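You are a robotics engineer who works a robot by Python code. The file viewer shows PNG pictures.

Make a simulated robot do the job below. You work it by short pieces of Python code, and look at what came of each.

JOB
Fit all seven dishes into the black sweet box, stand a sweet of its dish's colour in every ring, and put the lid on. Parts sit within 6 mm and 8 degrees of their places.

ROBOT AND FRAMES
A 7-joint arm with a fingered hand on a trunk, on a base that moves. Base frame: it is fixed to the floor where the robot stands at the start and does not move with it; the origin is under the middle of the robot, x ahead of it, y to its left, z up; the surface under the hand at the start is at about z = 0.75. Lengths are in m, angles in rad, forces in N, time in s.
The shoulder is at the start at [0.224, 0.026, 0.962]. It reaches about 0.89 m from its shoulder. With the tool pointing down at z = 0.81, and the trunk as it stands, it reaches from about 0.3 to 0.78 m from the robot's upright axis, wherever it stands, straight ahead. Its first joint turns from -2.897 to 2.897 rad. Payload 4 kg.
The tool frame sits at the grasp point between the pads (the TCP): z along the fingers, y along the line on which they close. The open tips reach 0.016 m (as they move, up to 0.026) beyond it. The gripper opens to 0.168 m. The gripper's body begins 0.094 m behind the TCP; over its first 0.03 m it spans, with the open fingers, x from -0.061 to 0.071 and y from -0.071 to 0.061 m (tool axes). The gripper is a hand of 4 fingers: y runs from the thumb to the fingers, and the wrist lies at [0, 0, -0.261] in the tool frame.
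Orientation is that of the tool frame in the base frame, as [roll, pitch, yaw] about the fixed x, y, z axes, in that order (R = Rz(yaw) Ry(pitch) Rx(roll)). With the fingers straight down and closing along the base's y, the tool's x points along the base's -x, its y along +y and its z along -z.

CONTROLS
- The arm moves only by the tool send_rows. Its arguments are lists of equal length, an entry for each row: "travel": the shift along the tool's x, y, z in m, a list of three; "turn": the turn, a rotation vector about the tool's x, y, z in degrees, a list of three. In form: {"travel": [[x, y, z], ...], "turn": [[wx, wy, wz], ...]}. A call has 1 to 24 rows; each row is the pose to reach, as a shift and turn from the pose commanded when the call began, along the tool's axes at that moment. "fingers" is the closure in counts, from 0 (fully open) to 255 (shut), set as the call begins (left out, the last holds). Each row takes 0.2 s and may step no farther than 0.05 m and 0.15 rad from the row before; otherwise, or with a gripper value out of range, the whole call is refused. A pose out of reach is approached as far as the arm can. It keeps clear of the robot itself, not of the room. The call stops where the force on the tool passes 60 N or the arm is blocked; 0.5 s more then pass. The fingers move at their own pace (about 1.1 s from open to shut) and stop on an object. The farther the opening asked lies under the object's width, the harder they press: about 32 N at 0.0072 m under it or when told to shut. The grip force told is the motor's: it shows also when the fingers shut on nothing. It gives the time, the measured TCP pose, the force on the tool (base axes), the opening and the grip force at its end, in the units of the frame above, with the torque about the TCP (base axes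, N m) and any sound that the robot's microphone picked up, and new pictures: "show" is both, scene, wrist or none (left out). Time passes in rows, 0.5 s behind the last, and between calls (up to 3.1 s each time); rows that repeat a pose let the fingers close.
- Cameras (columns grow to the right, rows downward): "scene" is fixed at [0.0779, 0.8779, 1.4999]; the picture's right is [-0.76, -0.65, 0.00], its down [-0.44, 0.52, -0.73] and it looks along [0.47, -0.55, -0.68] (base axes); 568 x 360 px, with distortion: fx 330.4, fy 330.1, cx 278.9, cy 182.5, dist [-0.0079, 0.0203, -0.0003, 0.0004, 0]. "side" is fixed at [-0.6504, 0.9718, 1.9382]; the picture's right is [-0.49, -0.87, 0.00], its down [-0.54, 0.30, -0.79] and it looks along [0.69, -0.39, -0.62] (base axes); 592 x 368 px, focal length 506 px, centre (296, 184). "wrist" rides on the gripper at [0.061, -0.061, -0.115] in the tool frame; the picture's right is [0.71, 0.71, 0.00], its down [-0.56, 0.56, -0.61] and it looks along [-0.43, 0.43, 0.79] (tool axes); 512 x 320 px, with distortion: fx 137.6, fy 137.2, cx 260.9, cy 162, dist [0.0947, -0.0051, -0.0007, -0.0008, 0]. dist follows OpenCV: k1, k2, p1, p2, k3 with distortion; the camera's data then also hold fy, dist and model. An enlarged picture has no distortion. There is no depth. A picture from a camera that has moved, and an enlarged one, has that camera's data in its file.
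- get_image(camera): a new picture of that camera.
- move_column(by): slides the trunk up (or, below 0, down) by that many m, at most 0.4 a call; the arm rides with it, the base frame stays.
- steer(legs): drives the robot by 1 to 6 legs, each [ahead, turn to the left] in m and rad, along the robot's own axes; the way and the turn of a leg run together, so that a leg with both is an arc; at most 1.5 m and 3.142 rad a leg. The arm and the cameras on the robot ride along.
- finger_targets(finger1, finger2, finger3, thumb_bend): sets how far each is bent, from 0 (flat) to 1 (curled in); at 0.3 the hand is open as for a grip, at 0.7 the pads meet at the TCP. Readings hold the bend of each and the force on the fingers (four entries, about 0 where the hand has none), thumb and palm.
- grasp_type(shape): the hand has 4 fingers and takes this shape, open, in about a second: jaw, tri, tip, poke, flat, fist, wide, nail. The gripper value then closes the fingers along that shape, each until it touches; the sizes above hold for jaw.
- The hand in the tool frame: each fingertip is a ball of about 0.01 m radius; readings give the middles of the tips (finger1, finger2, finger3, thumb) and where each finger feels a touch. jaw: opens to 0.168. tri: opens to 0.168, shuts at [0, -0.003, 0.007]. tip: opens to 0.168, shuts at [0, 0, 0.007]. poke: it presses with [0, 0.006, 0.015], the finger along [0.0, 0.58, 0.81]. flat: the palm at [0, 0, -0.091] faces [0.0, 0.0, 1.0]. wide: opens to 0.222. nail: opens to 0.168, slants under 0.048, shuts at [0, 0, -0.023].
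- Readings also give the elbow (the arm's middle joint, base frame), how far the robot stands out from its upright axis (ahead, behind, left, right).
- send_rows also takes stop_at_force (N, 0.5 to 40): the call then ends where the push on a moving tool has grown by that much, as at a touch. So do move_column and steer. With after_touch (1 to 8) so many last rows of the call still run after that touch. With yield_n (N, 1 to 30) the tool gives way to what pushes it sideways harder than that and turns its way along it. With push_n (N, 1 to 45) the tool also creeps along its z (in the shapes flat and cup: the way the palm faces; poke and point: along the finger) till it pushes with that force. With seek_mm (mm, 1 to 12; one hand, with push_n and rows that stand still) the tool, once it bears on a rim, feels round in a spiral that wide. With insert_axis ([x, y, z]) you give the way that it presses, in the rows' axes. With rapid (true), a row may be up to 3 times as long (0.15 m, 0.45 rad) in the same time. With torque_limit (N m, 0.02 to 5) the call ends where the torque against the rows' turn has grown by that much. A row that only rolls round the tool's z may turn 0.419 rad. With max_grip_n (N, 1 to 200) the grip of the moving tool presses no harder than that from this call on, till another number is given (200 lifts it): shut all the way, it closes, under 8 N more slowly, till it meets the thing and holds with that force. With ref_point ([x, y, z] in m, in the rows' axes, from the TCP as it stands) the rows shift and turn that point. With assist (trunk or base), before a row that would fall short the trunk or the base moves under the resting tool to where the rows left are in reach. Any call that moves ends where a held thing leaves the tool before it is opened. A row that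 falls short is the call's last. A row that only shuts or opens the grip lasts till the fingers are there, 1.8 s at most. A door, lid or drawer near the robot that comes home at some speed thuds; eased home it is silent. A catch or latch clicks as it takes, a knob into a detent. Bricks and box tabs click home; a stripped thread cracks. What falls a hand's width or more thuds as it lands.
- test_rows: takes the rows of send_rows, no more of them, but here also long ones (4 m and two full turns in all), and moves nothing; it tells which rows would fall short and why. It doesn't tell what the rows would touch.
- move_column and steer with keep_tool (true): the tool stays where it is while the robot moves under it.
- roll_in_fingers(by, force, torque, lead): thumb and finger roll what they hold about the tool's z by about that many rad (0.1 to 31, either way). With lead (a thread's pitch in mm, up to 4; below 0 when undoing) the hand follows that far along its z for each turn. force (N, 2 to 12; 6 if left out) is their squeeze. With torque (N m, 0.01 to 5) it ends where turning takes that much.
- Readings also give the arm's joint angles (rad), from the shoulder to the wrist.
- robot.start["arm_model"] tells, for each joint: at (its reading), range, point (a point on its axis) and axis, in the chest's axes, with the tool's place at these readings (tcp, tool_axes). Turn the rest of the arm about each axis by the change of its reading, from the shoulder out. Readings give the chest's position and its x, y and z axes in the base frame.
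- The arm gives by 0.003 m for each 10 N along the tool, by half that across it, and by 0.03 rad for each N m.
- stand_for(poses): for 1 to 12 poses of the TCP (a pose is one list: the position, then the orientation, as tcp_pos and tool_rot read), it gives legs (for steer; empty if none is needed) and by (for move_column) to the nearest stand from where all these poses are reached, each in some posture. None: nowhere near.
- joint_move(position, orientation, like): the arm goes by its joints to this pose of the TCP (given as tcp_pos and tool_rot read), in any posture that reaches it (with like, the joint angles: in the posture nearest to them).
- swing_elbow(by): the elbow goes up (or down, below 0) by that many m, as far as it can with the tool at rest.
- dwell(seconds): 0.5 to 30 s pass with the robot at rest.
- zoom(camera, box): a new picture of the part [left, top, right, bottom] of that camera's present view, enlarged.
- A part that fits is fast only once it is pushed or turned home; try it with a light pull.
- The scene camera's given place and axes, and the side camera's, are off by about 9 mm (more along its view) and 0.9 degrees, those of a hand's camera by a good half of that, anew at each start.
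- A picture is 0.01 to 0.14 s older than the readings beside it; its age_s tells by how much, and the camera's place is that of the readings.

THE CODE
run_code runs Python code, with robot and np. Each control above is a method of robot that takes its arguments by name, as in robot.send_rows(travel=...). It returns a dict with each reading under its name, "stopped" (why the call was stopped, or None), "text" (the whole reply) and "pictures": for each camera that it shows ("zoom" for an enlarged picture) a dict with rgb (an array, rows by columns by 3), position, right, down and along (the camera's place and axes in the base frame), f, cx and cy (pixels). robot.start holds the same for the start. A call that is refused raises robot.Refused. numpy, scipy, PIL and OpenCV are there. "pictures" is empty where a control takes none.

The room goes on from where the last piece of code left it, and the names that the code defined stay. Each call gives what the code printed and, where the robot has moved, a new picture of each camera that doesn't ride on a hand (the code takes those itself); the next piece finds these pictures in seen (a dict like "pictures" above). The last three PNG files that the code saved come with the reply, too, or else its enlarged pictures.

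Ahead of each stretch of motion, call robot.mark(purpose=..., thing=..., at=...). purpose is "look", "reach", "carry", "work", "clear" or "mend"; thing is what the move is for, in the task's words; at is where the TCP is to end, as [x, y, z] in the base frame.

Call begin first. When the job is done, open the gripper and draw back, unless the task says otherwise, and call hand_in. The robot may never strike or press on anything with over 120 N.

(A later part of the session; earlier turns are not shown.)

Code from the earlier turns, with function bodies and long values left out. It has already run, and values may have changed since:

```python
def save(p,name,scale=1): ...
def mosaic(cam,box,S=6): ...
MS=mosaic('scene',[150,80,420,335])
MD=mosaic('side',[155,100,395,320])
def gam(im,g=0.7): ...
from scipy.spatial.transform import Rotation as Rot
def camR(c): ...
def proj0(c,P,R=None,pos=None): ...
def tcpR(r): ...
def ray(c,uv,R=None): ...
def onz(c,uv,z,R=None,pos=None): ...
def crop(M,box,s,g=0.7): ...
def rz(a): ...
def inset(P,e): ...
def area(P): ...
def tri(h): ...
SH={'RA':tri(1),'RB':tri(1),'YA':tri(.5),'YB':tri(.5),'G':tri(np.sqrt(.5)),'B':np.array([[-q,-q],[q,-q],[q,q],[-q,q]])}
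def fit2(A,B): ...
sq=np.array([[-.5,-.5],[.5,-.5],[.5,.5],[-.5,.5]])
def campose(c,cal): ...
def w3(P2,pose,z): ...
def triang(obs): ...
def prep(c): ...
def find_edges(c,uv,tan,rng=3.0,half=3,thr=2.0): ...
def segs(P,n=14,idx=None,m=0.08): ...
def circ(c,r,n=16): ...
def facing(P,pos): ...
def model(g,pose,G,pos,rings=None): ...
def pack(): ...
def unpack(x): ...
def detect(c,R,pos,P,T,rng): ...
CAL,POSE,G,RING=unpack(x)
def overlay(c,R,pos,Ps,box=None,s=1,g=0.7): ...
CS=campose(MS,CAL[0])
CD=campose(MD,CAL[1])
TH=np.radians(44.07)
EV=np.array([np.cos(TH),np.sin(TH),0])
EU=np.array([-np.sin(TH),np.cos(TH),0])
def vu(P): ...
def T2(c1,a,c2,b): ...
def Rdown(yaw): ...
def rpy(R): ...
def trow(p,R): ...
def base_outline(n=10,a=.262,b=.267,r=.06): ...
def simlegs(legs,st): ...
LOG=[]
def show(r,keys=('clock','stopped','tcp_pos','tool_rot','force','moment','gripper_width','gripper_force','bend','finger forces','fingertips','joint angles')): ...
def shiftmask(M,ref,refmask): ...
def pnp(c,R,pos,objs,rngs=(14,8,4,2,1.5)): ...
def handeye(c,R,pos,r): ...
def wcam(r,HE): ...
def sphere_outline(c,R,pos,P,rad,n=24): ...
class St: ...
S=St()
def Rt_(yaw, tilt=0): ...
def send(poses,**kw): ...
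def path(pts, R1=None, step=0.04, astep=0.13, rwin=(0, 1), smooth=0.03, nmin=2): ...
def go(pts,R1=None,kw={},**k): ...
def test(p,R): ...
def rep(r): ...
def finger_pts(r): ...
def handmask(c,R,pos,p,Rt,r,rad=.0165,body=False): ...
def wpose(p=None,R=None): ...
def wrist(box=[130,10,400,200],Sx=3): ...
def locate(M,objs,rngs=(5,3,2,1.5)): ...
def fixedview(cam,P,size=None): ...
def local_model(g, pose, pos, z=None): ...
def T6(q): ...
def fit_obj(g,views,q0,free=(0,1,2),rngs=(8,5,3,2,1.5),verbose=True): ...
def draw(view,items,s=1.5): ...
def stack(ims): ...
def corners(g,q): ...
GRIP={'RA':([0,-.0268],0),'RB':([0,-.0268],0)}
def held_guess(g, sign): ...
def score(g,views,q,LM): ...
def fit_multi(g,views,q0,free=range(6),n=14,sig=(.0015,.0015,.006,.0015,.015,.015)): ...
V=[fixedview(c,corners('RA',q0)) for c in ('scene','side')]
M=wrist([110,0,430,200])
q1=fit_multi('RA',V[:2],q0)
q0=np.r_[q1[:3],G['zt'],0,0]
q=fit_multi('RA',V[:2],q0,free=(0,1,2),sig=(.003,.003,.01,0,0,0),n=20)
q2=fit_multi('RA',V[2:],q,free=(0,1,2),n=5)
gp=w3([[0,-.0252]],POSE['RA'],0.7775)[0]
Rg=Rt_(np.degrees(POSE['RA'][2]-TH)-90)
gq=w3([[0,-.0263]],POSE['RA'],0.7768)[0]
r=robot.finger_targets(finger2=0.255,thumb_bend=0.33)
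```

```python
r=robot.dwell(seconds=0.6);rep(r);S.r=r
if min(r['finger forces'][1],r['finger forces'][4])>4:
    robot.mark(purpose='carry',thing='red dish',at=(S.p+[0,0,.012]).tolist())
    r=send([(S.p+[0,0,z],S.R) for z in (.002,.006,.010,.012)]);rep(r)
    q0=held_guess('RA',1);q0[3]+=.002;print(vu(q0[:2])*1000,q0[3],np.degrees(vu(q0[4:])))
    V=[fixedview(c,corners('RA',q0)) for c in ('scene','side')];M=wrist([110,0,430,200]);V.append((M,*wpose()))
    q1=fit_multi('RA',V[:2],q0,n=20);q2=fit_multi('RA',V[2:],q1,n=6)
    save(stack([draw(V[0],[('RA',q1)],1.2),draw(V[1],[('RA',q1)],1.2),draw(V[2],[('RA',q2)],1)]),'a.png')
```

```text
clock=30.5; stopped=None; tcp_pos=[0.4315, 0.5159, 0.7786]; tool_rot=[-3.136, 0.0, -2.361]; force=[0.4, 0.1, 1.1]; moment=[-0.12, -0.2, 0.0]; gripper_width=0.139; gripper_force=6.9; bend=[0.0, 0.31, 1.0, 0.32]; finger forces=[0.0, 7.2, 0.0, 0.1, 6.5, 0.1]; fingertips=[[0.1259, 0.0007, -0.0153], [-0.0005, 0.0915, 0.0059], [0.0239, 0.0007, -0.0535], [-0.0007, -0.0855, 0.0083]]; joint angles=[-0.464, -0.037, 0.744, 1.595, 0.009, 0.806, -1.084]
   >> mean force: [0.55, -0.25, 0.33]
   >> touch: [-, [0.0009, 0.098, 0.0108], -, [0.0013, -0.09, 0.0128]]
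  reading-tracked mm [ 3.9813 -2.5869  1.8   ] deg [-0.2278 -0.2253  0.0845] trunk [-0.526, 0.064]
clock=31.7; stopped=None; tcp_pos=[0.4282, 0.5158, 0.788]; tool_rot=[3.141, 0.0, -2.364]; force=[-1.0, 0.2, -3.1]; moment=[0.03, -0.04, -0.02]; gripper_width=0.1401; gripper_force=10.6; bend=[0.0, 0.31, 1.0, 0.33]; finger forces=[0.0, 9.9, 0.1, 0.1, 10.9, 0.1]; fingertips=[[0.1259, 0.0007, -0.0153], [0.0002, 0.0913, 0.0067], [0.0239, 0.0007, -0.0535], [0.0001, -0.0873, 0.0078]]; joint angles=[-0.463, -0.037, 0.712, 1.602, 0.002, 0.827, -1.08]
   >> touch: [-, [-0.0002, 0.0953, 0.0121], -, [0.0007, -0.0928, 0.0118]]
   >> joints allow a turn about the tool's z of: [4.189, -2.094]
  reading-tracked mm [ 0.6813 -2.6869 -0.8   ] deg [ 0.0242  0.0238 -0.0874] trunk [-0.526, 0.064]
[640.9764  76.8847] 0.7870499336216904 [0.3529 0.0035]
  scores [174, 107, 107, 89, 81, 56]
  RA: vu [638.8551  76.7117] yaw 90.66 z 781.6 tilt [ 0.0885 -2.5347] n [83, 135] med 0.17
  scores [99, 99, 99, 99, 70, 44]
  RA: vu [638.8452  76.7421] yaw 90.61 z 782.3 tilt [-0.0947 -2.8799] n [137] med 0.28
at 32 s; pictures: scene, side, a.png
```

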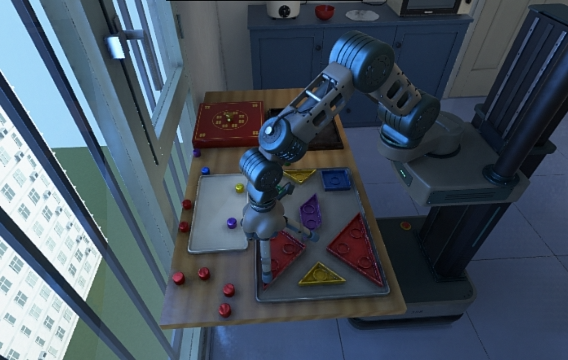

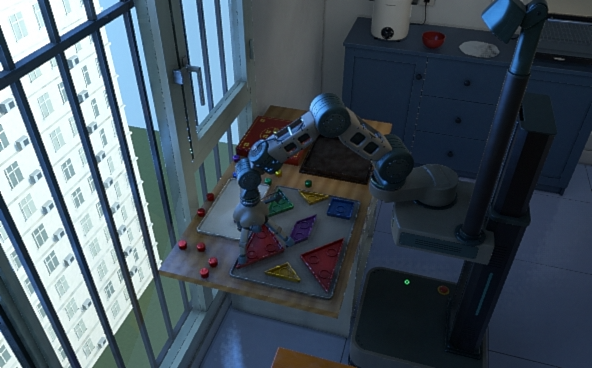

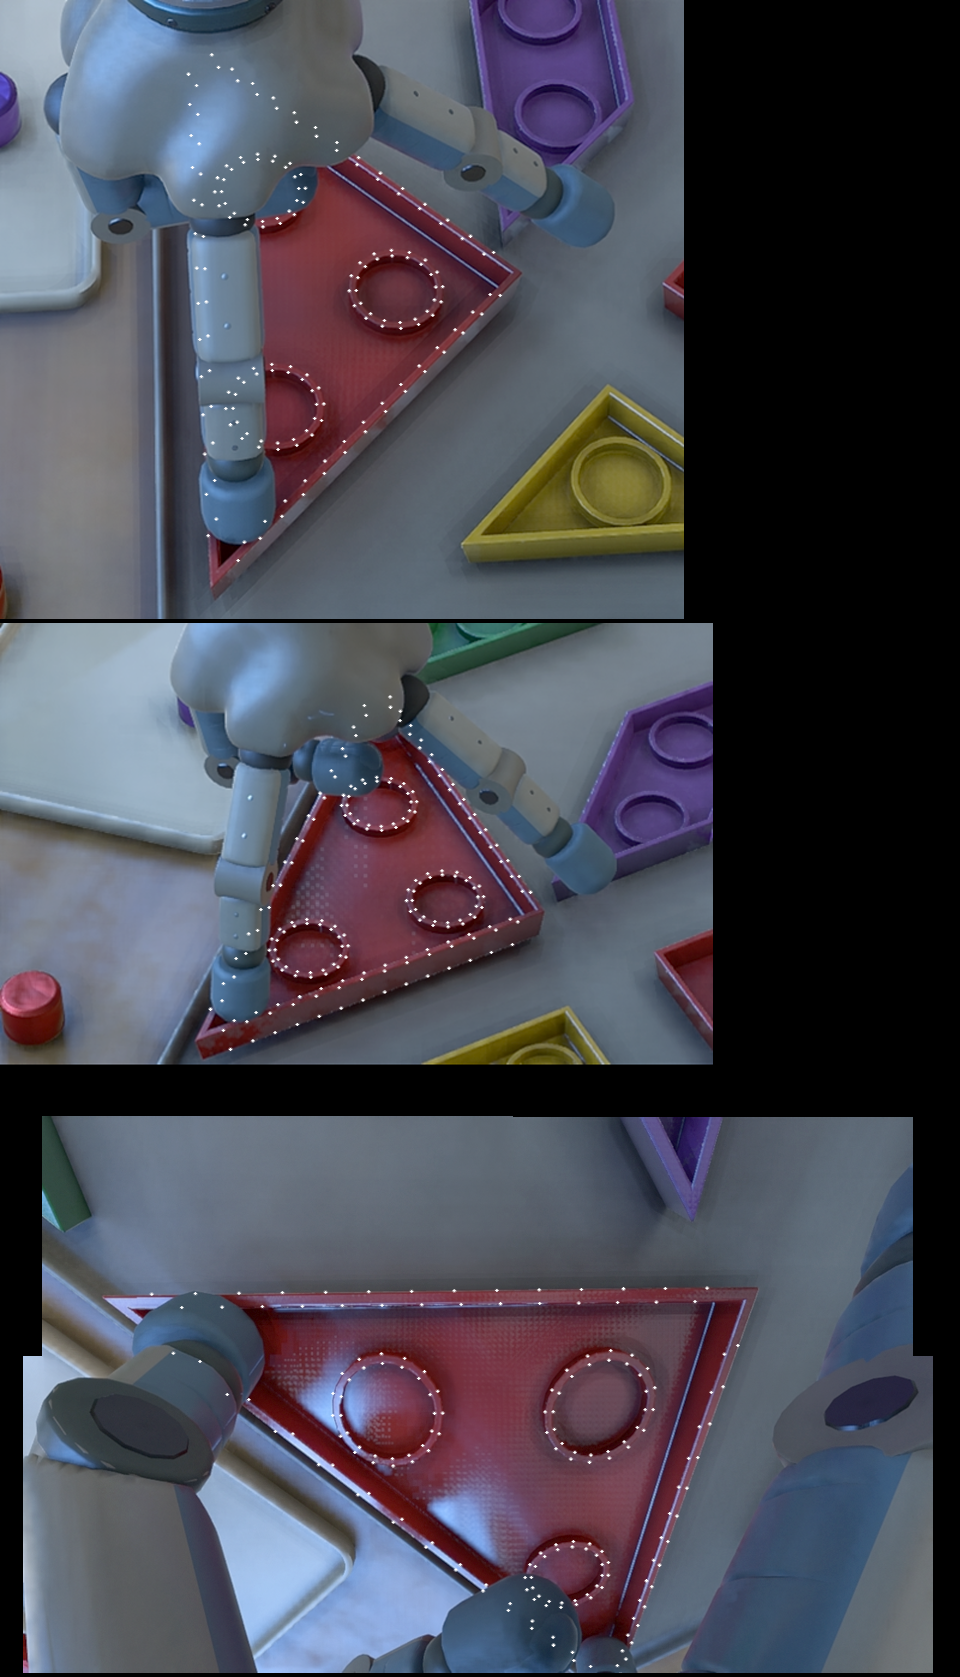

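```python
r=robot.dwell(seconds=1.0);rep(r);S.r=r
V=[fixedview(c,corners('RA',q1)) for c in ('scene','side')]
q1b=fit_multi('RA',V[:2],q1,n=8)
```

```text
clock=32.7; stopped=None; tcp_pos=[0.4279, 0.5163, 0.788]; tool_rot=[3.141, 0.002, -2.364]; force=[0.3, 0.1, -1.3]; moment=[0.02, -0.05, -0.02]; gripper_width=0.1401; gripper_force=10.9; bend=[0.0, 0.31, 1.0, 0.33]; finger forces=[0.1, 9.9, 0.0, 0.0, 10.9, 0.0]; fingertips=[[0.1259, 0.0007, -0.0153], [0.0002, 0.0913, 0.0067], [0.0239, 0.0007, -0.0535], [0.0001, -0.0873, 0.0078]]; joint angles=[-0.464, -0.037, 0.714, 1.599, 0.002, 0.827, -1.08]
   >> mean force: [-0.04, 0.02, -1.83]
   >> touch: [-, [-0.0005, 0.0963, 0.012], -, [0.001, -0.0925, 0.0127]]
  reading-tracked mm [ 0.3813 -2.1869 -0.8   ] deg [ 0.1046 -0.0578 -0.0874] trunk [-0.526, 0.064]
  scores [172, 172, 172, 172, 172, 121]
  RA: vu [639.0393  76.701 ] yaw 90.68 z 782.0 tilt [ 0.0851 -2.5424] n [82, 135] med 0.17
at 33 s; pictures: scene, side, 238_zoom.png, 239_zoom.png, 240_zoom.png
```

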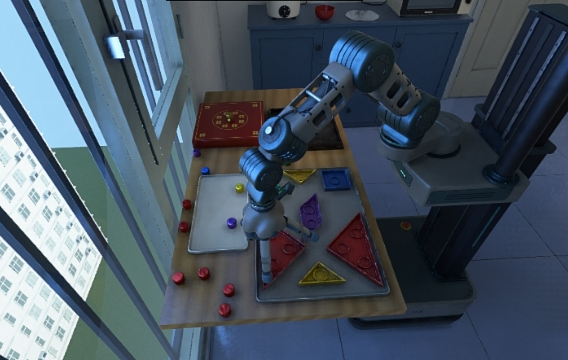

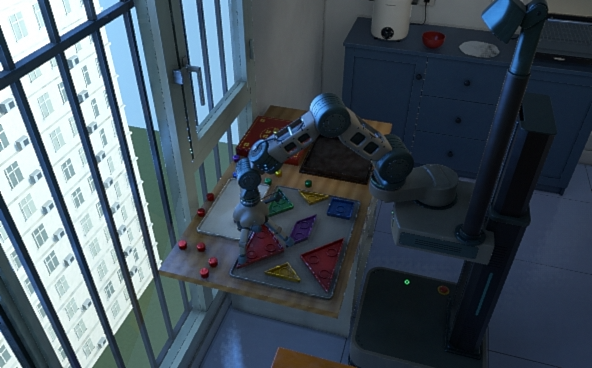

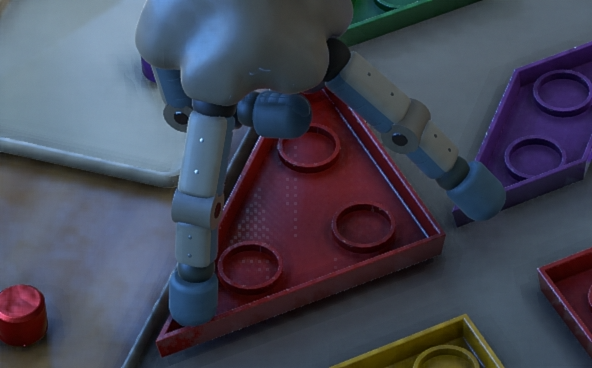

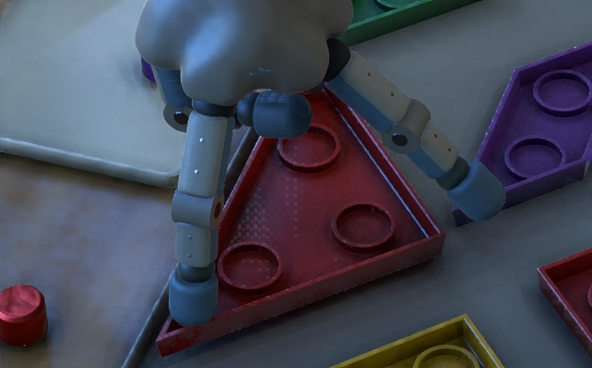

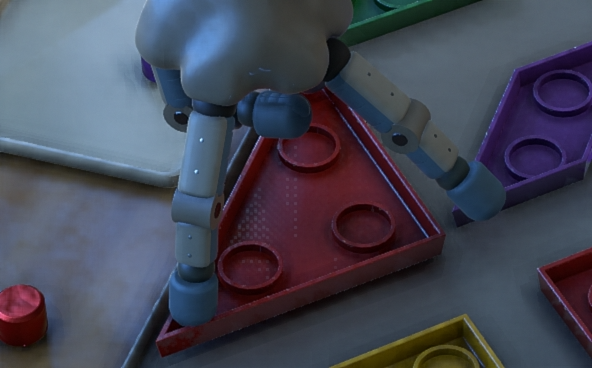

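```python
BX=POSE['X'].copy()
LAY={'RA':((.08,0),90),'RB':((0,-.08),0),'G':((-.08,.08),45),'YB':((.06,.10),180),'B':((0,.06),225),'YA':((-.04,0),-90),'P':((-.09,-.03),-90)}
def target(g,z,out=(0,0)):
    c,a=LAY[g];P=w3([np.array(c)+out],BX,0)[0];return np.array([P[0],P[1],BX[2]+np.radians(a),z,0,0])
for g in LAY: print(g,np.round((SH[g]*.24)@rz(np.radians(LAY[g][1]))[:2,:2].T+LAY[g][0],3).tolist())
def hand_for(qnow,qt):
    Ra,ta=T6(qnow);Rb,tb=T6(qt);D=Rb@Ra.T
    return tb+D@(S.p-ta),D@S.R
def moved(q,p0_,R0_):
    R,t=T6(q);D=S.R@R0_.T;R=D@R;t=S.p+D@(t-p0_);n=R[:,2];tv=np.cross([0,0,1],n);Rz=Rot.from_rotvec(tv).as_matrix().T@R
    return np.array([t[0],t[1],np.arctan2(Rz[1,0],Rz[0,0]),t[2],tv[0],tv[1]])
ZS=0.7789
qt=target('RA',.802,(.0005,0));ph,Rh=hand_for(q1b,qt);print(ph,test(ph,Rh),test(ph-[0,0,.024],Rh))
robot.mark(purpose='carry',thing='red dish',at=(ph-[0,0,.802-ZS]).tolist())
pa,Ra=S.p.copy(),S.R.copy()
r=go([np.r_[S.p[:2],.835],np.r_[ph[:2],.835],ph],Rh,smooth=.035,rwin=(.1,.9));rep(r)
q0=moved(q1b,pa,Ra)
V=[fixedview(c,corners('X',np.r_[BX,.79,0,0])) for c in ('scene','side')]
q1=fit_multi('RA',V,q0,n=12);print('target',vu(qt[:2])*1000,np.degrees(qt[2]-TH))
save(stack([draw(v,[('RA',q1)],1.6) for v in V]),'a.png')
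```

```text
RA [[0.12, -0.12], [0.12, 0.12], [0.0, 0.0]]
RB [[-0.12, -0.12], [0.12, -0.12], [0.0, -0.0]]
G [[-0.12, 0.0], [0.0, 0.12], [-0.12, 0.12]]
YB [[0.12, 0.12], [0.0, 0.12], [0.06, 0.06]]
B [[0.0, 0.12], [-0.06, 0.06], [-0.0, -0.0], [0.06, 0.06]]
YA [[-0.06, 0.06], [-0.06, -0.06], [-0.0, 0.0]]
P [[-0.06, -0.06], [-0.06, 0.06], [-0.12, -0.0], [-0.12, -0.12]]
[0.7809 0.0763 0.8076] every row is in reach every row is in reach
clock=36.7; stopped=None; tcp_pos=[0.7827, 0.0743, 0.8082]; tool_rot=[3.141, -0.05, -2.378]; force=[-0.5, 0.0, -1.3]; moment=[0.04, -0.05, -0.01]; gripper_width=0.1405; gripper_force=10.7; bend=[0.0, 0.31, 1.0, 0.33]; finger forces=[0.1, 10.3, 0.0, 0.1, 10.7, 0.1]; fingertips=[[0.1259, 0.0007, -0.0153], [0.0002, 0.0913, 0.0067], [0.0239, 0.0007, -0.0535], [0.0008, -0.0878, 0.0064]]; joint angles=[0.412, 0.148, 0.564, 1.787, 0.038, 0.831, -2.155]
   >> touch: [-, [-0.0002, 0.0972, 0.011], -, [-0.0001, -0.0926, 0.0121]]
   >> joints allow a turn about the tool's z of: [5.411, -0.873]
  reading-tracked mm [ 1.7995 -2.0068  0.6412] deg [-0.1553  0.2969 -0.2048] trunk [-0.526, 0.064]
  scores [196, 196, 196, 195, 195, 195]
  RA: vu [ 586.4052 -488.5883] yaw 89.83 z 801.4 tilt [-0.0242 -0.5891] n [111, 144] med 0.28
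target [ 585.1336 -486.452 ] 89.98836816410711
at 37 s; pictures: scene, side, a.png
```

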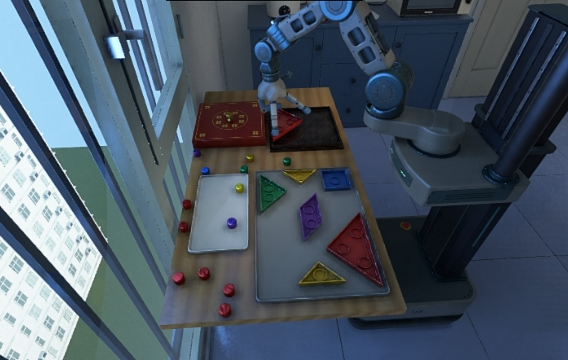

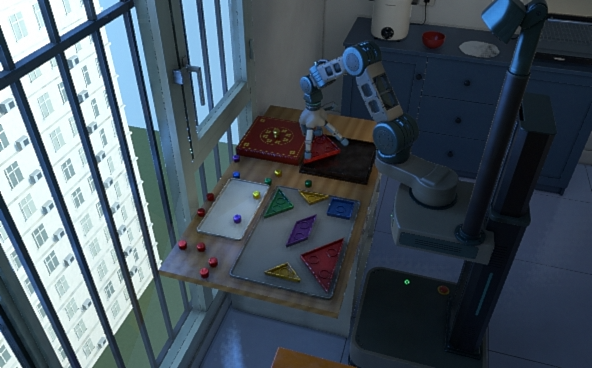

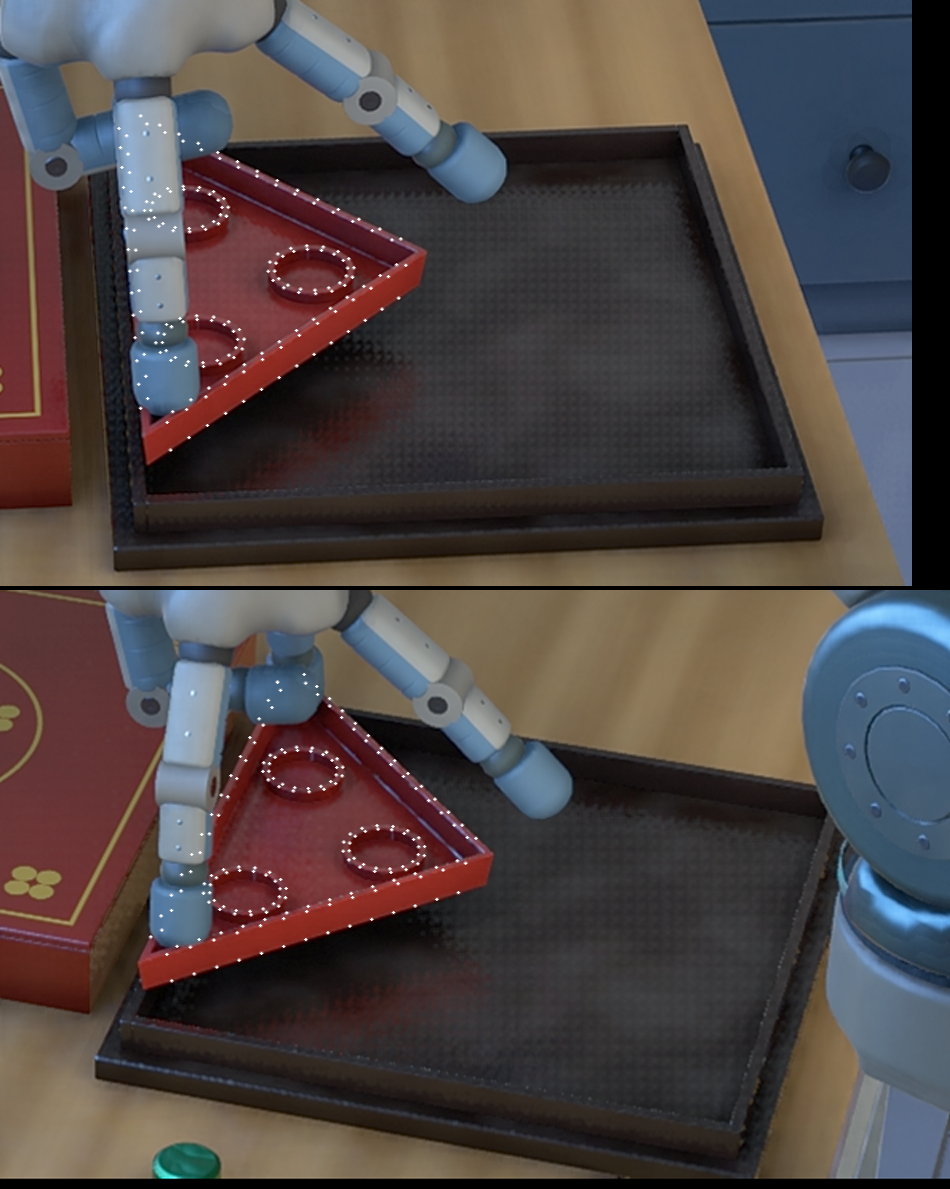

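```python
def lower(g,qnow,out=(0,0),entry=(0,0),guard=4,zend=None):
    zend=ZS if zend is None else zend
    ps=[];zs=[min(qnow[3]-.001,.7985),.7955,.791,.7865,.7825,zend+.001,zend]
    for i,z in enumerate(zs):
        w=[0,0,0,0,.5,1,1][i];ps.append(hand_for(qnow,target(g,z,np.array(entry)*(1-w)+np.array(out)*w)))
    r=send(ps,stop_at_force=guard);return r
pa,Ra=S.p.copy(),S.R.copy()
r=lower('RA',q1,(.0004,0),(-.0006,0));rep(r)
q0=moved(q1,pa,Ra)
V=[fixedview(c,corners('X',np.r_[BX,.785,0,0])) for c in ('scene','side')]
q1=fit_multi('RA',V,q0,n=8);print('target',vu(qt[:2])*1000,np.degrees(qt[2]-TH))
save(stack([draw(v,[('RA',q1)],1.6) for v in V]),'a.png')
```

```text
clock=38.9; stopped=stopped in row 7: the force on the tool changed by as much as was asked; the commanded pose now lies on the row's line, as far along as the tool got; tcp_pos=[0.7796, 0.0748, 0.7869]; tool_rot=[-3.139, -0.057, -2.371]; force=[0.5, -0.9, -0.3]; moment=[-0.06, -0.1, -0.04]; gripper_width=0.1383; gripper_force=10.0; bend=[0.0, 0.29, 1.0, 0.34]; finger forces=[0.0, 11.2, 0.0, 0.1, 8.7, 0.1]; fingertips=[[0.1259, 0.0007, -0.0153], [0.0003, 0.0936, 0.0059], [0.0239, 0.0007, -0.0535], [-0.0003, -0.0846, 0.0071]]; joint angles=[0.41, 0.143, 0.614, 1.791, 0.045, 0.782, -2.157]
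   >> touch: [-, [0.0009, 0.1002, 0.0102], -, [0.0008, -0.0898, 0.0136]]
   >> joints allow a turn about the tool's z of: [5.411, -0.873]
   >> stopped in row 7: the force on the tool changed by as much as was asked; the commanded pose now lies on the row's line, as far along as the tool got
  reading-tracked mm [ 1.1804 -2.1852  2.135 ] deg [-0.1731  0.0182  0.0426] trunk [-0.526, 0.064]
  scores [201, 201, 201, 201, 201, 201]
  RA: vu [ 585.7991 -483.8504] yaw 90.28 z 781.2 tilt [ 0.2495 -0.4648] n [106, 142] med 0.26
target [ 585.1336 -486.452 ] 89.98836816410711
at 39 s; pictures: scene, side, a.png
```

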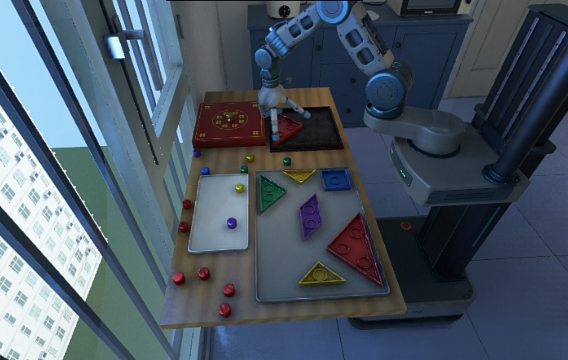

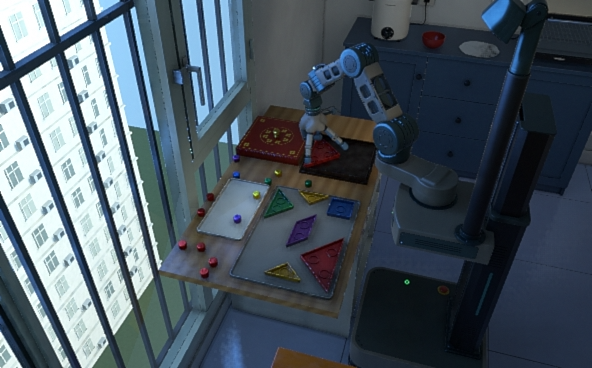

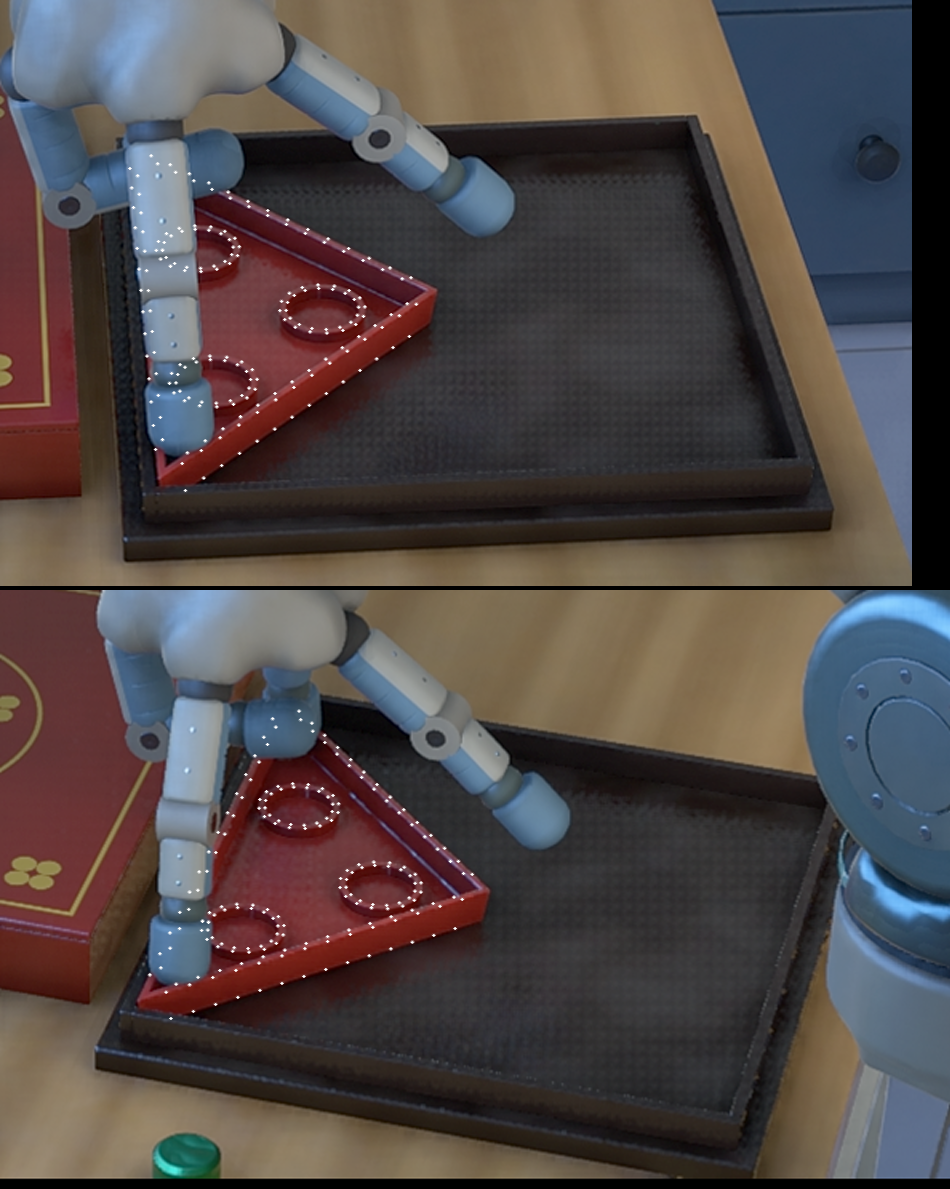

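```python
def ov_box(M,C,box,s,zf):
    Ps=[model('X',POSE['X'],G,C[1])[0],segs(w3(sq*G['Xi'],POSE['X'],zf),24,idx=[0])[0]]
    return overlay(M,*C,Ps,box,s,0.45)
save(stack([ov_box(MS,CS,(690,140,900,230),6,.7634),ov_box(MS,CS,(700,350,910,440),6,.7634),ov_box(MS,CS,(980,340,1190,430),6,.7634),ov_box(MD,CD,(1160,230,1370,320),6,.7634)]),'a.png')
qb,_=fit_obj('X',V,np.r_[BX,G['Xz'],0,0],rngs=(3,2,1.5));print(vu(BX[:2])*1000)
```

```text
X: vu [ 504.6417 -486.387 ] yaw -0.00 z 778.6 tilt [0. 0.] n [203, 197] med 0.20
[ 504.6336 -486.4357]
at 39 s; pictures: none, as the robot has not moved
```

View /workdir/runs/start0/a.png

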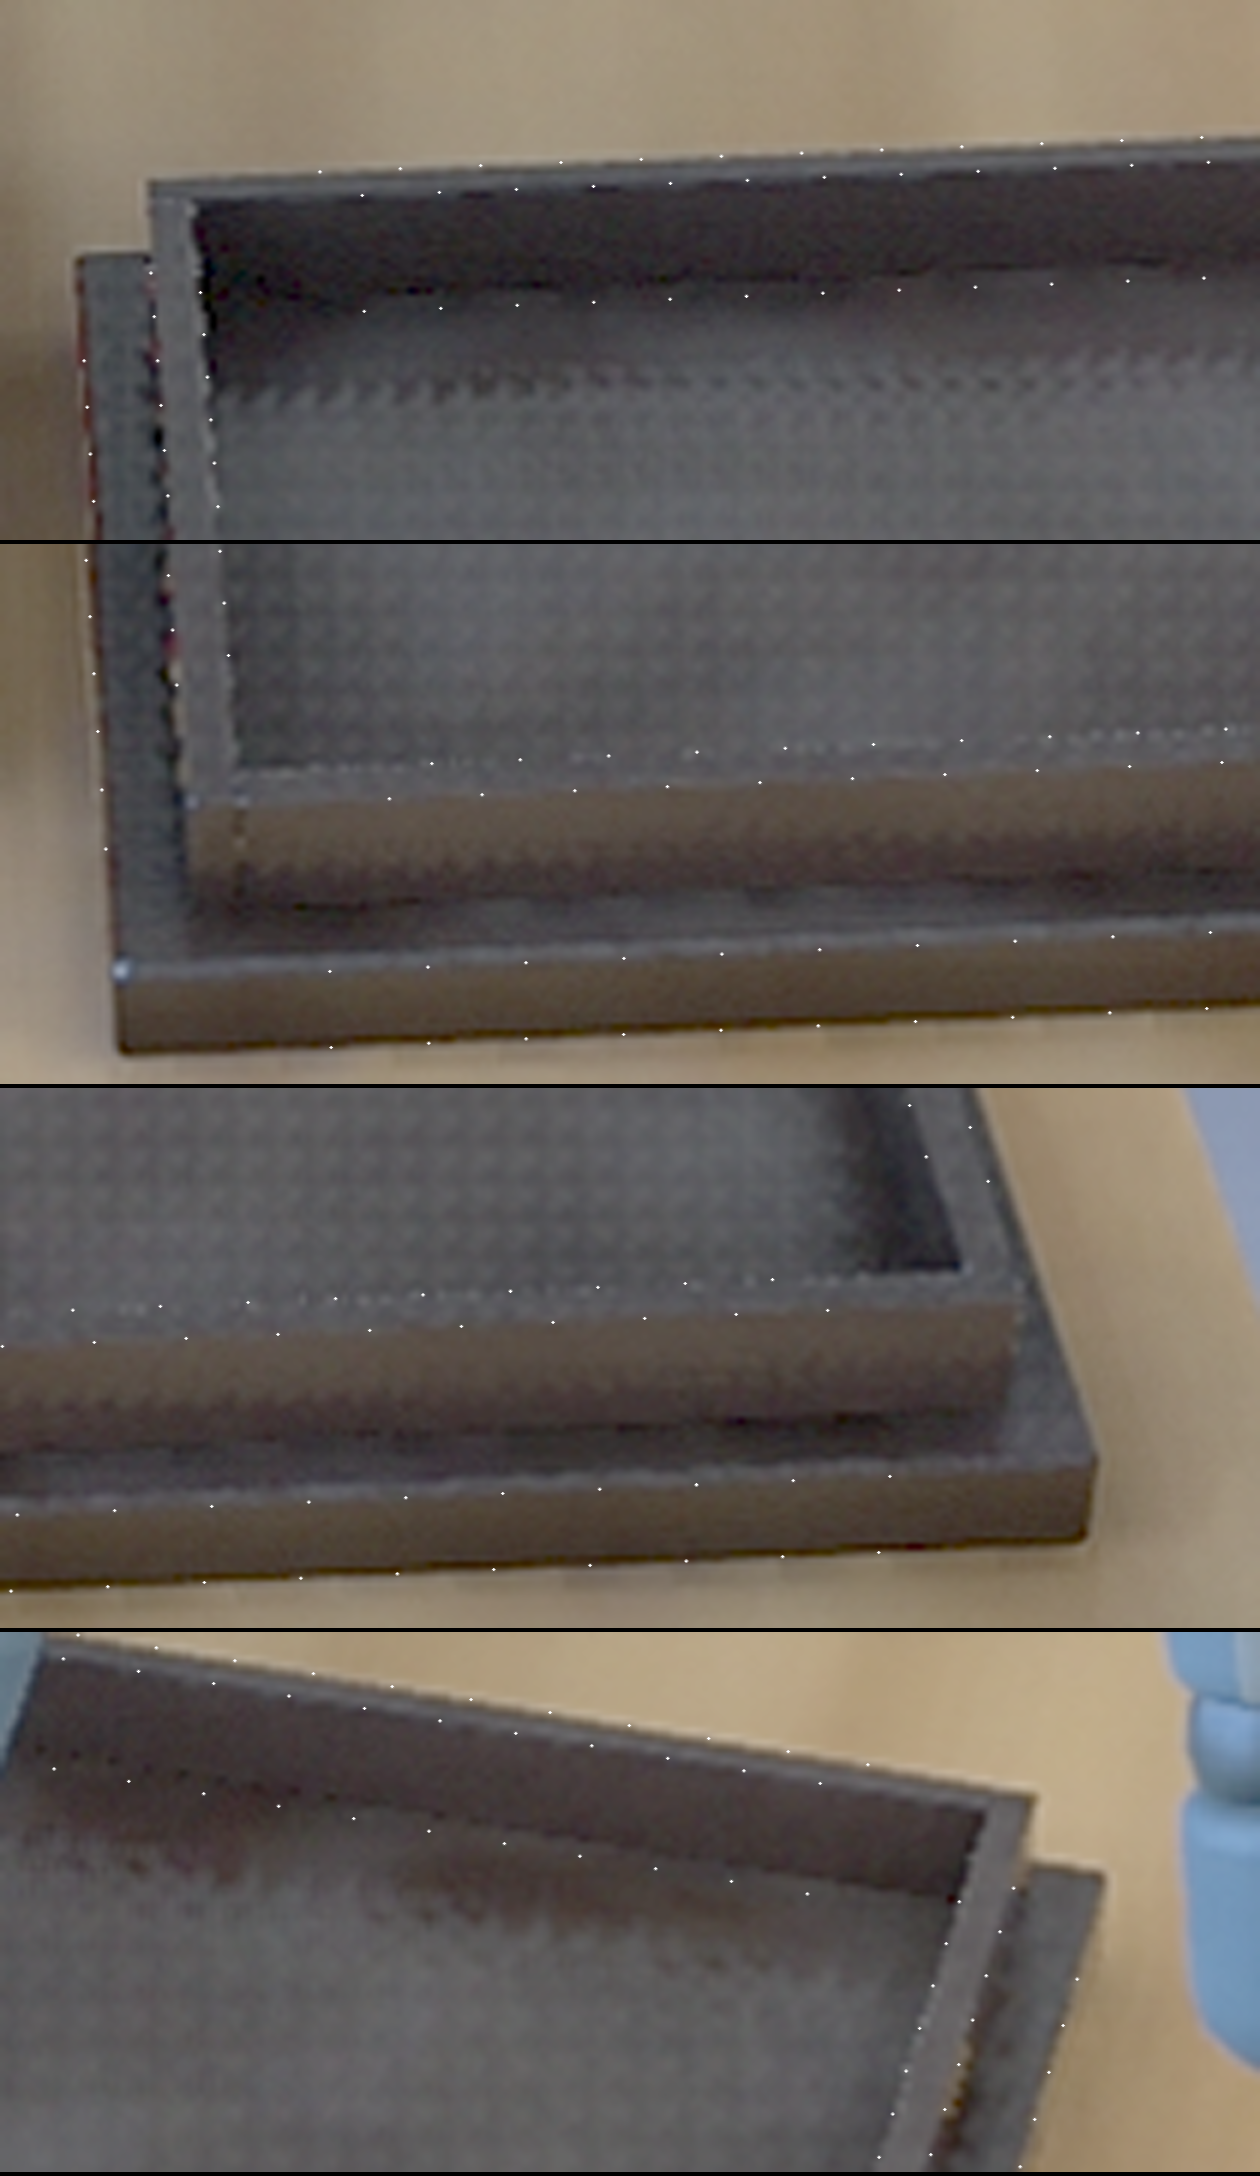

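```python
ZS=0.7812
S.p[2]=0.7865
qt=target('RA',ZS+.0002,(.0007,0));d=qt[:2]-q1[:2]
r=send([(S.p+np.r_[d,.0003],rz(qt[2]-q1[2])@S.R)]);rep(r)
robot.mark(purpose='clear',thing='red dish',at=(S.p+[0,0,.04]).tolist())
r=robot.finger_targets(finger2=0.385);rep(r);S.r=r
V=[fixedview(c,corners('X',np.r_[BX,.785,0,0])) for c in ('scene','side')]
q1=fit_multi('RA',V,qt,n=5,free=(0,1,2,3));print('target',vu(qt[:2])*1000,np.degrees(qt[2]-TH))
save(draw(V[0],[('RA',q1)],1.2),'a.png')
```

```text
clock=39.5; stopped=None; tcp_pos=[0.7807, 0.0731, 0.7866]; tool_rot=[-3.136, -0.055, -2.375]; force=[-0.3, 0.7, -0.8]; moment=[-0.06, -0.09, -0.01]; gripper_width=0.1391; gripper_force=8.3; bend=[0.0, 0.3, 1.0, 0.33]; finger forces=[0.1, 8.6, 0.0, 0.1, 8.5, 0.0]; fingertips=[[0.1259, 0.0007, -0.0153], [-0.0003, 0.0921, 0.0057], [0.0239, 0.0007, -0.0535], [-0.0004, -0.0856, 0.0081]]; joint angles=[0.41, 0.145, 0.613, 1.794, 0.049, 0.777, -2.154]
   >> touch: [-, [0.0008, 0.0988, 0.0106], -, [-0.0001, -0.09, 0.0122]]
   >> joints allow a turn about the tool's z of: [5.411, -0.873]
  reading-tracked mm [ 0.8053 -1.6922 -0.2   ] deg [-0.2173 -0.1826  0.1098] trunk [-0.526, 0.064]
clock=40.5; stopped=None; tcp_pos=[0.7803, 0.0728, 0.7867]; tool_rot=[-3.139, -0.055, -2.377]; force=[-0.7, 0.0, 0.5]; moment=[0.02, -0.04, -0.01]; gripper_width=0.1407; gripper_force=9.0; bend=[0.0, 0.31, 1.0, 0.34]; finger forces=[0.1, 7.5, 0.1, 0.0, 10.2, 0.1]; fingertips=[[0.1259, 0.0007, -0.0153], [-0.0001, 0.0913, 0.0071], [0.0239, 0.0007, -0.0535], [0.0007, -0.0882, 0.0051]]; joint angles=[0.414, 0.145, 0.614, 1.791, 0.044, 0.782, -2.154]
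   >> mean force: [-1.15, 1.54, 0.55]
   >> touch: [-, [-0.0011, 0.0954, 0.0115], -, [0.0004, -0.0927, 0.0115]]
  reading-tracked mm [ 0.4053 -1.9922 -0.1   ] deg [-0.0937 -0.0635 -0.0142] trunk [-0.526, 0.064]
  scores [177, 177, 176, 176, 176]
  RA: vu [ 584.711  -488.8117] yaw 89.74 z 781.3 tilt [0. 0.] n [112, 146] med 0.37
target [ 585.3336 -486.452 ] 89.98836816410711
at 41 s; pictures: scene, side, a.png
```

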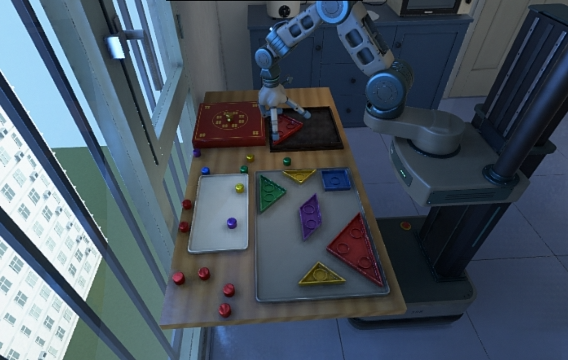

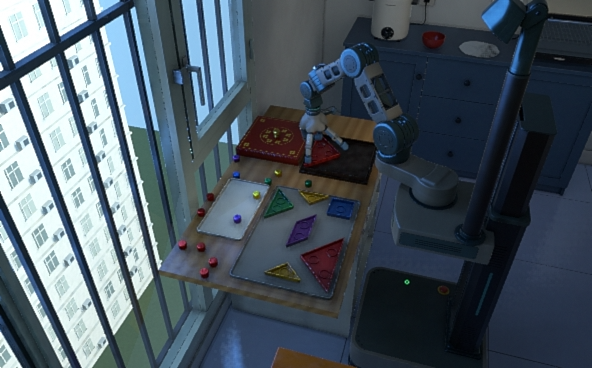

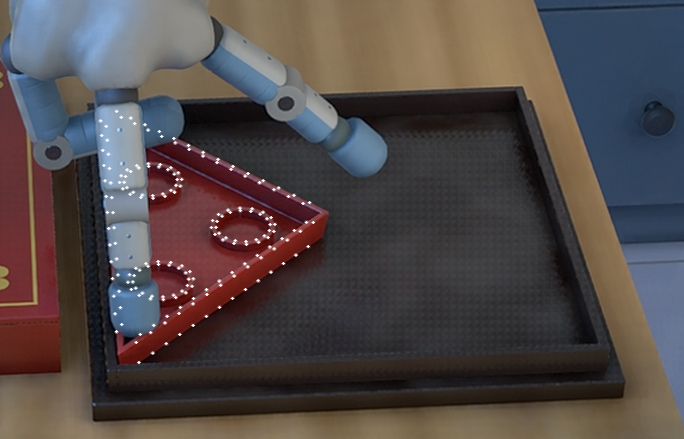

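```python
d=qt[:2]-q1[:2]
r=send([(S.p+np.r_[d,0],rz(qt[2]-q1[2])@S.R)]);rep(r)
V=[fixedview(c,corners('X',np.r_[BX,.785,0,0])) for c in ('scene','side')]
q1=fit_multi('RA',V,qt,n=5,free=(0,1,2,3));print('target',vu(qt[:2])*1000,np.degrees(qt[2]-TH))
qb,_=fit_obj('X',V,np.r_[BX,G['Xz'],0,0],rngs=(3,2,1.5))
save(draw(V[0],[('RA',q1)],1.2),'a.png')
```

```text
clock=41.1; stopped=None; tcp_pos=[0.7812, 0.0742, 0.7872]; tool_rot=[-3.14, -0.052, -2.371]; force=[0.7, 0.0, -0.4]; moment=[0.16, 0.07, -0.06]; gripper_width=0.1408; gripper_force=9.3; bend=[0.0, 0.31, 1.0, 0.34]; finger forces=[0.1, 9.1, 0.0, 0.1, 9.2, 0.1]; fingertips=[[0.1259, 0.0007, -0.0153], [-0.0001, 0.0913, 0.0071], [0.0239, 0.0007, -0.0535], [0.0007, -0.0882, 0.0051]]; joint angles=[0.412, 0.143, 0.611, 1.796, 0.04, 0.778, -2.157]
   >> touch: [-, [-0.0001, 0.096, 0.0121], -, [-0.0001, -0.0931, 0.0113]]
   >> joints allow a turn about the tool's z of: [5.411, -0.873]
  reading-tracked mm [ 2.4993 -2.7206  0.4   ] deg [ 0.0674 -0.1476  0.0817] trunk [-0.526, 0.064]
  scores [185, 185, 185, 185, 185]
  RA: vu [ 584.9071 -487.9054] yaw 89.99 z 781.2 tilt [0. 0.] n [111, 145] med 0.32
target [ 585.3336 -486.452 ] 89.98836816410711
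  X: vu [ 504.6396 -486.397 ] yaw 0.00 z 778.6 tilt [0. 0.] n [205, 199] med 0.19
at 41 s; pictures: scene, side, a.png
```

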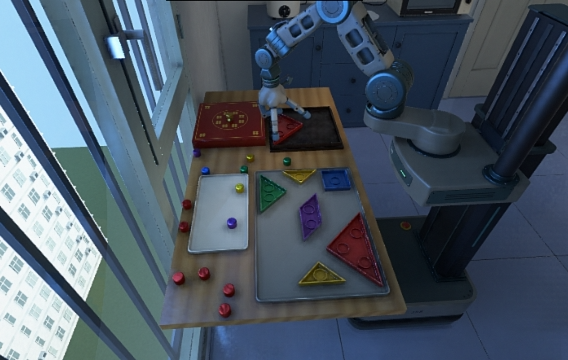

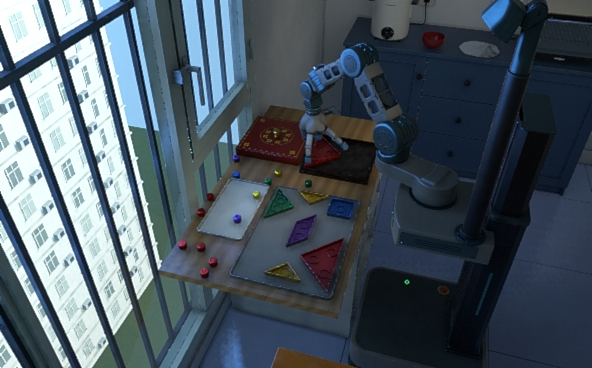

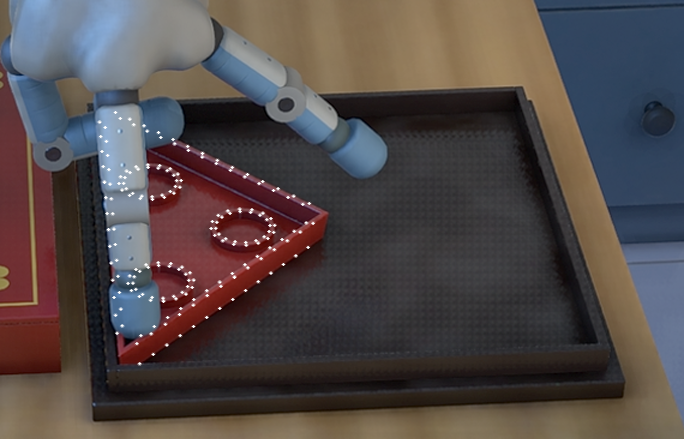

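```python
d=qt[:2]-q1[:2]
r=send([(S.p+np.r_[d,0],S.R)],max_grip_n=200);show(r,('bend','finger forces','fingertips','force'))
r=robot.finger_targets(finger2=0.38,thumb_bend=0.375);rep(r);S.r=r
V=[fixedview(c,corners('X',np.r_[BX,.785,0,0])) for c in ('scene','side')]
q1=fit_multi('RA',V,qt,n=5,free=(0,1,2,3));print('target',vu(qt[:2])*1000,np.degrees(qt[2]-TH))
qb,_=fit_obj('X',V,np.r_[BX,G['Xz'],0,0],rngs=(3,2,1.5))
save(draw(V[0],[('RA',q1)],1.2),'a.png')
```

```text
bend=[0.0, 0.3, 1.0, 0.31]; finger forces=[0.0, 3.0, 0.0, 0.0, 4.8, 0.0]; fingertips=[[0.1259, 0.0007, -0.0153], [0.0003, 0.0928, 0.0059], [0.0239, 0.0007, -0.0535], [0.0001, -0.0855, 0.0092]]; force=[0.9, -1.6, 3.6]
   >> touch: [-, [0.0012, 0.099, 0.0107], -, [-0.002, -0.0887, 0.0143]]
   >> joints allow a turn about the tool's z of: [5.411, -0.873]
clock=43.1; stopped=None; tcp_pos=[0.7792, 0.0764, 0.7877]; tool_rot=[-3.137, -0.057, -2.373]; force=[-0.6, -1.1, 0.3]; moment=[-0.04, -0.04, -0.08]; gripper_width=0.1358; gripper_force=0.6; bend=[0.0, 0.39, 1.0, 0.34]; finger forces=[0.0, 0.5, 0.1, 0.0, 1.5, 0.0]; fingertips=[[0.1259, 0.0007, -0.0153], [0.0001, 0.0746, 0.0075], [0.0239, 0.0007, -0.0535], [-0.0005, -0.0788, 0.0095]]; joint angles=[0.408, 0.141, 0.611, 1.798, 0.047, 0.777, -2.154]
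   >> mean force: [-0.89, -0.65, 0.7]
   >> touch: [-, [-0.0083, 0.0753, 0.0085], -, [-0.0072, -0.0789, 0.0094]]
  reading-tracked mm [ 1.2037 -1.8615  0.9   ] deg [-0.2553 -0.0611 -0.0232] trunk [-0.526, 0.064]
  scores [206, 205, 205, 205, 205]
  RA: vu [ 586.3277 -484.461 ] yaw 90.06 z 780.7 tilt [0. 0.] n [111, 142] med 0.26
target [ 585.3336 -486.452 ] 89.98836816410711
  X: vu [ 504.6532 -486.4032] yaw -0.01 z 778.6 tilt [0. 0.] n [203, 204] med 0.20
at 43 s; pictures: scene, side, a.png
```

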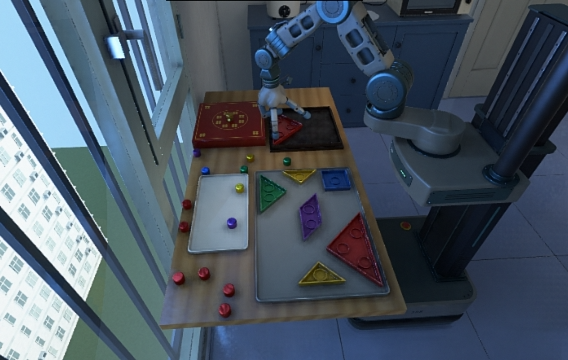

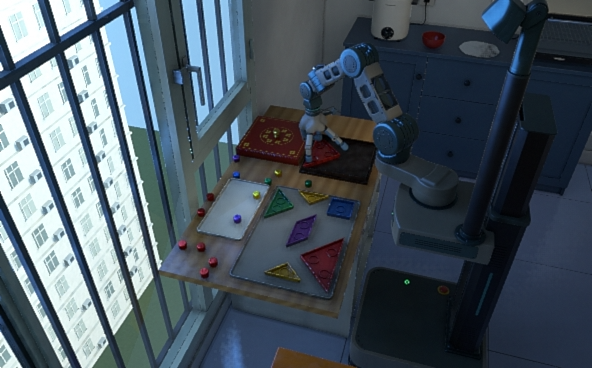

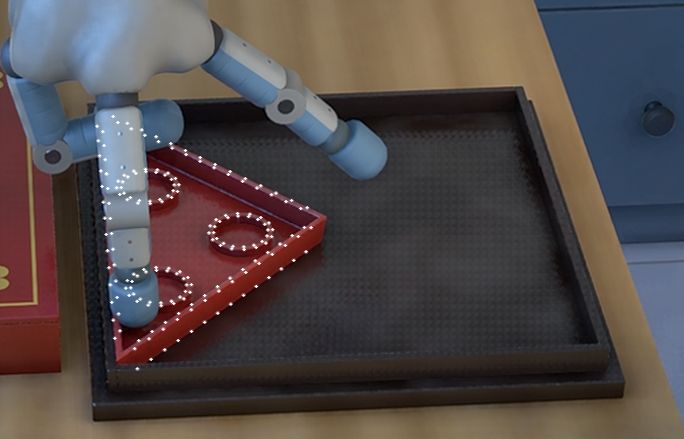

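```python
PL={'RA':q1.copy()}
SC=1.0035
def send(poses,**kw):
    tr=[(S.R.T@(p-S.p)/SC).tolist() for p,R in poses]
    tu=[np.degrees(Rot.from_matrix(S.R.T@R).as_rotvec()).tolist() for p,R in poses]
    r=robot.send_rows(travel=tr,turn=tu,**kw)
    S.p=np.array(poses[-1][0],float);S.R=poses[-1][1];S.r=r
    LOG.append((S.p.copy(),S.R.copy(),r));return r
def yawof(R): 
    y=R[:,1];return np.degrees(np.arctan2(y[1],y[0])-TH)-90
S.yaw=0.
def path(pts,R1=None,step=0.045,astep=0.14,rwin=(0,1),smooth=0.03,nmin=2,yaw=None):
    pts=np.array([S.p]+[np.array(p,float) for p in pts]);R1=S.R if R1 is None else R1
    d=np.r_[0,np.cumsum(np.linalg.norm(np.diff(pts,axis=0),axis=1)+1e-9)];L=d[-1]
    s=np.linspace(0,L,1601);P=np.stack([np.interp(s,d,pts[:,k]) for k in range(3)],1)
    if len(pts)>2 and smooth>0:
        w=int(min(smooth/L*1600,780));Pe=np.vstack([2*P[0]-P[w:0:-1],P,2*P[-1]-P[-2:-w-2:-1]]);k=np.hanning(2*w+1);k/=k.sum()
        P=np.stack([np.convolve(Pe[:,j],k,'valid') for j in range(3)],1)
    # yaw is unwrapped into the wrist's range (-275..85 degrees)
    un=lambda a:(a+275)%360-275
    y0,y1=un(yawof(S.R)),un(yawof(R1));A0=rz(-np.radians(y0))@S.R;A1=rz(-np.radians(y1))@R1;rv=Rot.from_matrix(A1@A0.T).as_rotvec()
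    ang=np.hypot(np.linalg.norm(rv),np.radians(y1-y0))*1.02
    u=np.clip((s/L-rwin[0])/(rwin[1]-rwin[0]),0,1);u=0.7*u+0.3*(3*u**2-2*u**3)
    ds=np.linalg.norm(np.diff(P,axis=0),axis=1);sl=np.r_[0,np.cumsum(ds)];dist=np.minimum(sl+.002,sl[-1]-sl+.001)[1:]
    vmax=np.minimum(step,0.2*np.sqrt(2*0.3*dist)+0.001)
    t=np.r_[0,np.cumsum(np.maximum(ds/vmax,np.diff(u)*ang/astep))];n=max(nmin,int(np.ceil(t[-1])))
    out=[]
    for tt in np.linspace(0,t[-1],n+1)[1:]:
        uu=np.interp(tt,t,u)
        out.append((np.array([np.interp(tt,t,P[:,k]) for k in range(3)]),rz(np.radians(y0+(y1-y0)*uu))@Rot.from_rotvec(rv*uu).as_matrix()@A0))
    return out
def go(pts,R1=None,kw={},pre=[],**k):
    p_,R_=S.p,S.R
    if pre: S.p,S.R=pre[-1]
    ps=pre+path(pts,R1,**k);S.p,S.R=p_,R_
    nc=int(np.ceil(len(ps)/24));m=int(np.ceil(len(ps)/nc))
    while ps:
        r=send(ps[:m],**kw);ps=ps[m:]
        if r['stopped']: print('STOPPED',r['stopped']);break
    return r
S.p=S.p-0.002*EU
gp=w3([[0,-.0252]],POSE['RB'],0.777)[0];Rg=Rt_(-180+np.degrees(POSE['RB'][2]-TH)+90)
print(gp)
robot.mark(purpose='reach',thing='second red dish',at=gp.tolist())
a=S.p-.0025*EV+[0,0,.001]
r=go([a+[0,0,.065],gp+[0,0,.075],gp+[0,0,.028]],Rg,pre=[(a,S.R)],rwin=(.05,.96),smooth=.045);rep(r)
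M=wrist([110,0,430,200]);p,Rt,R,pos=locate(M,['RB','P','YB','B'],(8,5,3,2,1.5))
save(draw((M,R,pos),[('RB',np.r_[POSE['RB'],G['zt'],0,0])],1),'a.png')
```

```text
[0.235  0.3388 0.777 ]
STOPPED stopped in row 3: the held thing left the tool; the commanded pose is now the measured one
clock=44.0; stopped=stopped in row 3: the held thing left the tool; the commanded pose is now the measured one; tcp_pos=[0.7783, 0.0746, 0.7879]; tool_rot=[-3.138, -0.055, -2.37]; force=[0.6, 0.7, 0.0]; moment=[0.0, -0.02, 0.01]; gripper_width=0.1357; gripper_force=0.0; bend=[0.0, 0.38, 1.0, 0.37]; finger forces=[0.0, 0.0, 0.0, 0.0, 0.0, 0.0]; fingertips=[[0.1259, 0.0007, -0.0153], [0.0006, 0.0763, 0.0061], [0.0239, 0.0007, -0.0535], [0.0002, -0.0786, 0.0056]]; joint angles=[0.412, 0.14, 0.6, 1.806, 0.044, 0.778, -2.155]
   >> joints allow a turn about the tool's z of: [5.411, -0.873]
   >> stopped in row 3: the held thing left the tool; the commanded pose is now the measured one
  reading-tracked mm [ 254.9887 -124.0611  -64.5251] deg [-0.2423  1.6566 85.8508] trunk [-0.526, 0.064]
pnp [ 0.0155 -0.0037  0.0074 -0.0003 -0.0031 -0.0013] 107 0.1969193018443799
  vision-tracked mm [ 0.1089 -0.6349 -0.8177] deg [ 0.8908 -0.211   0.4237]
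at 44 s; pictures: scene, side, a.png
```

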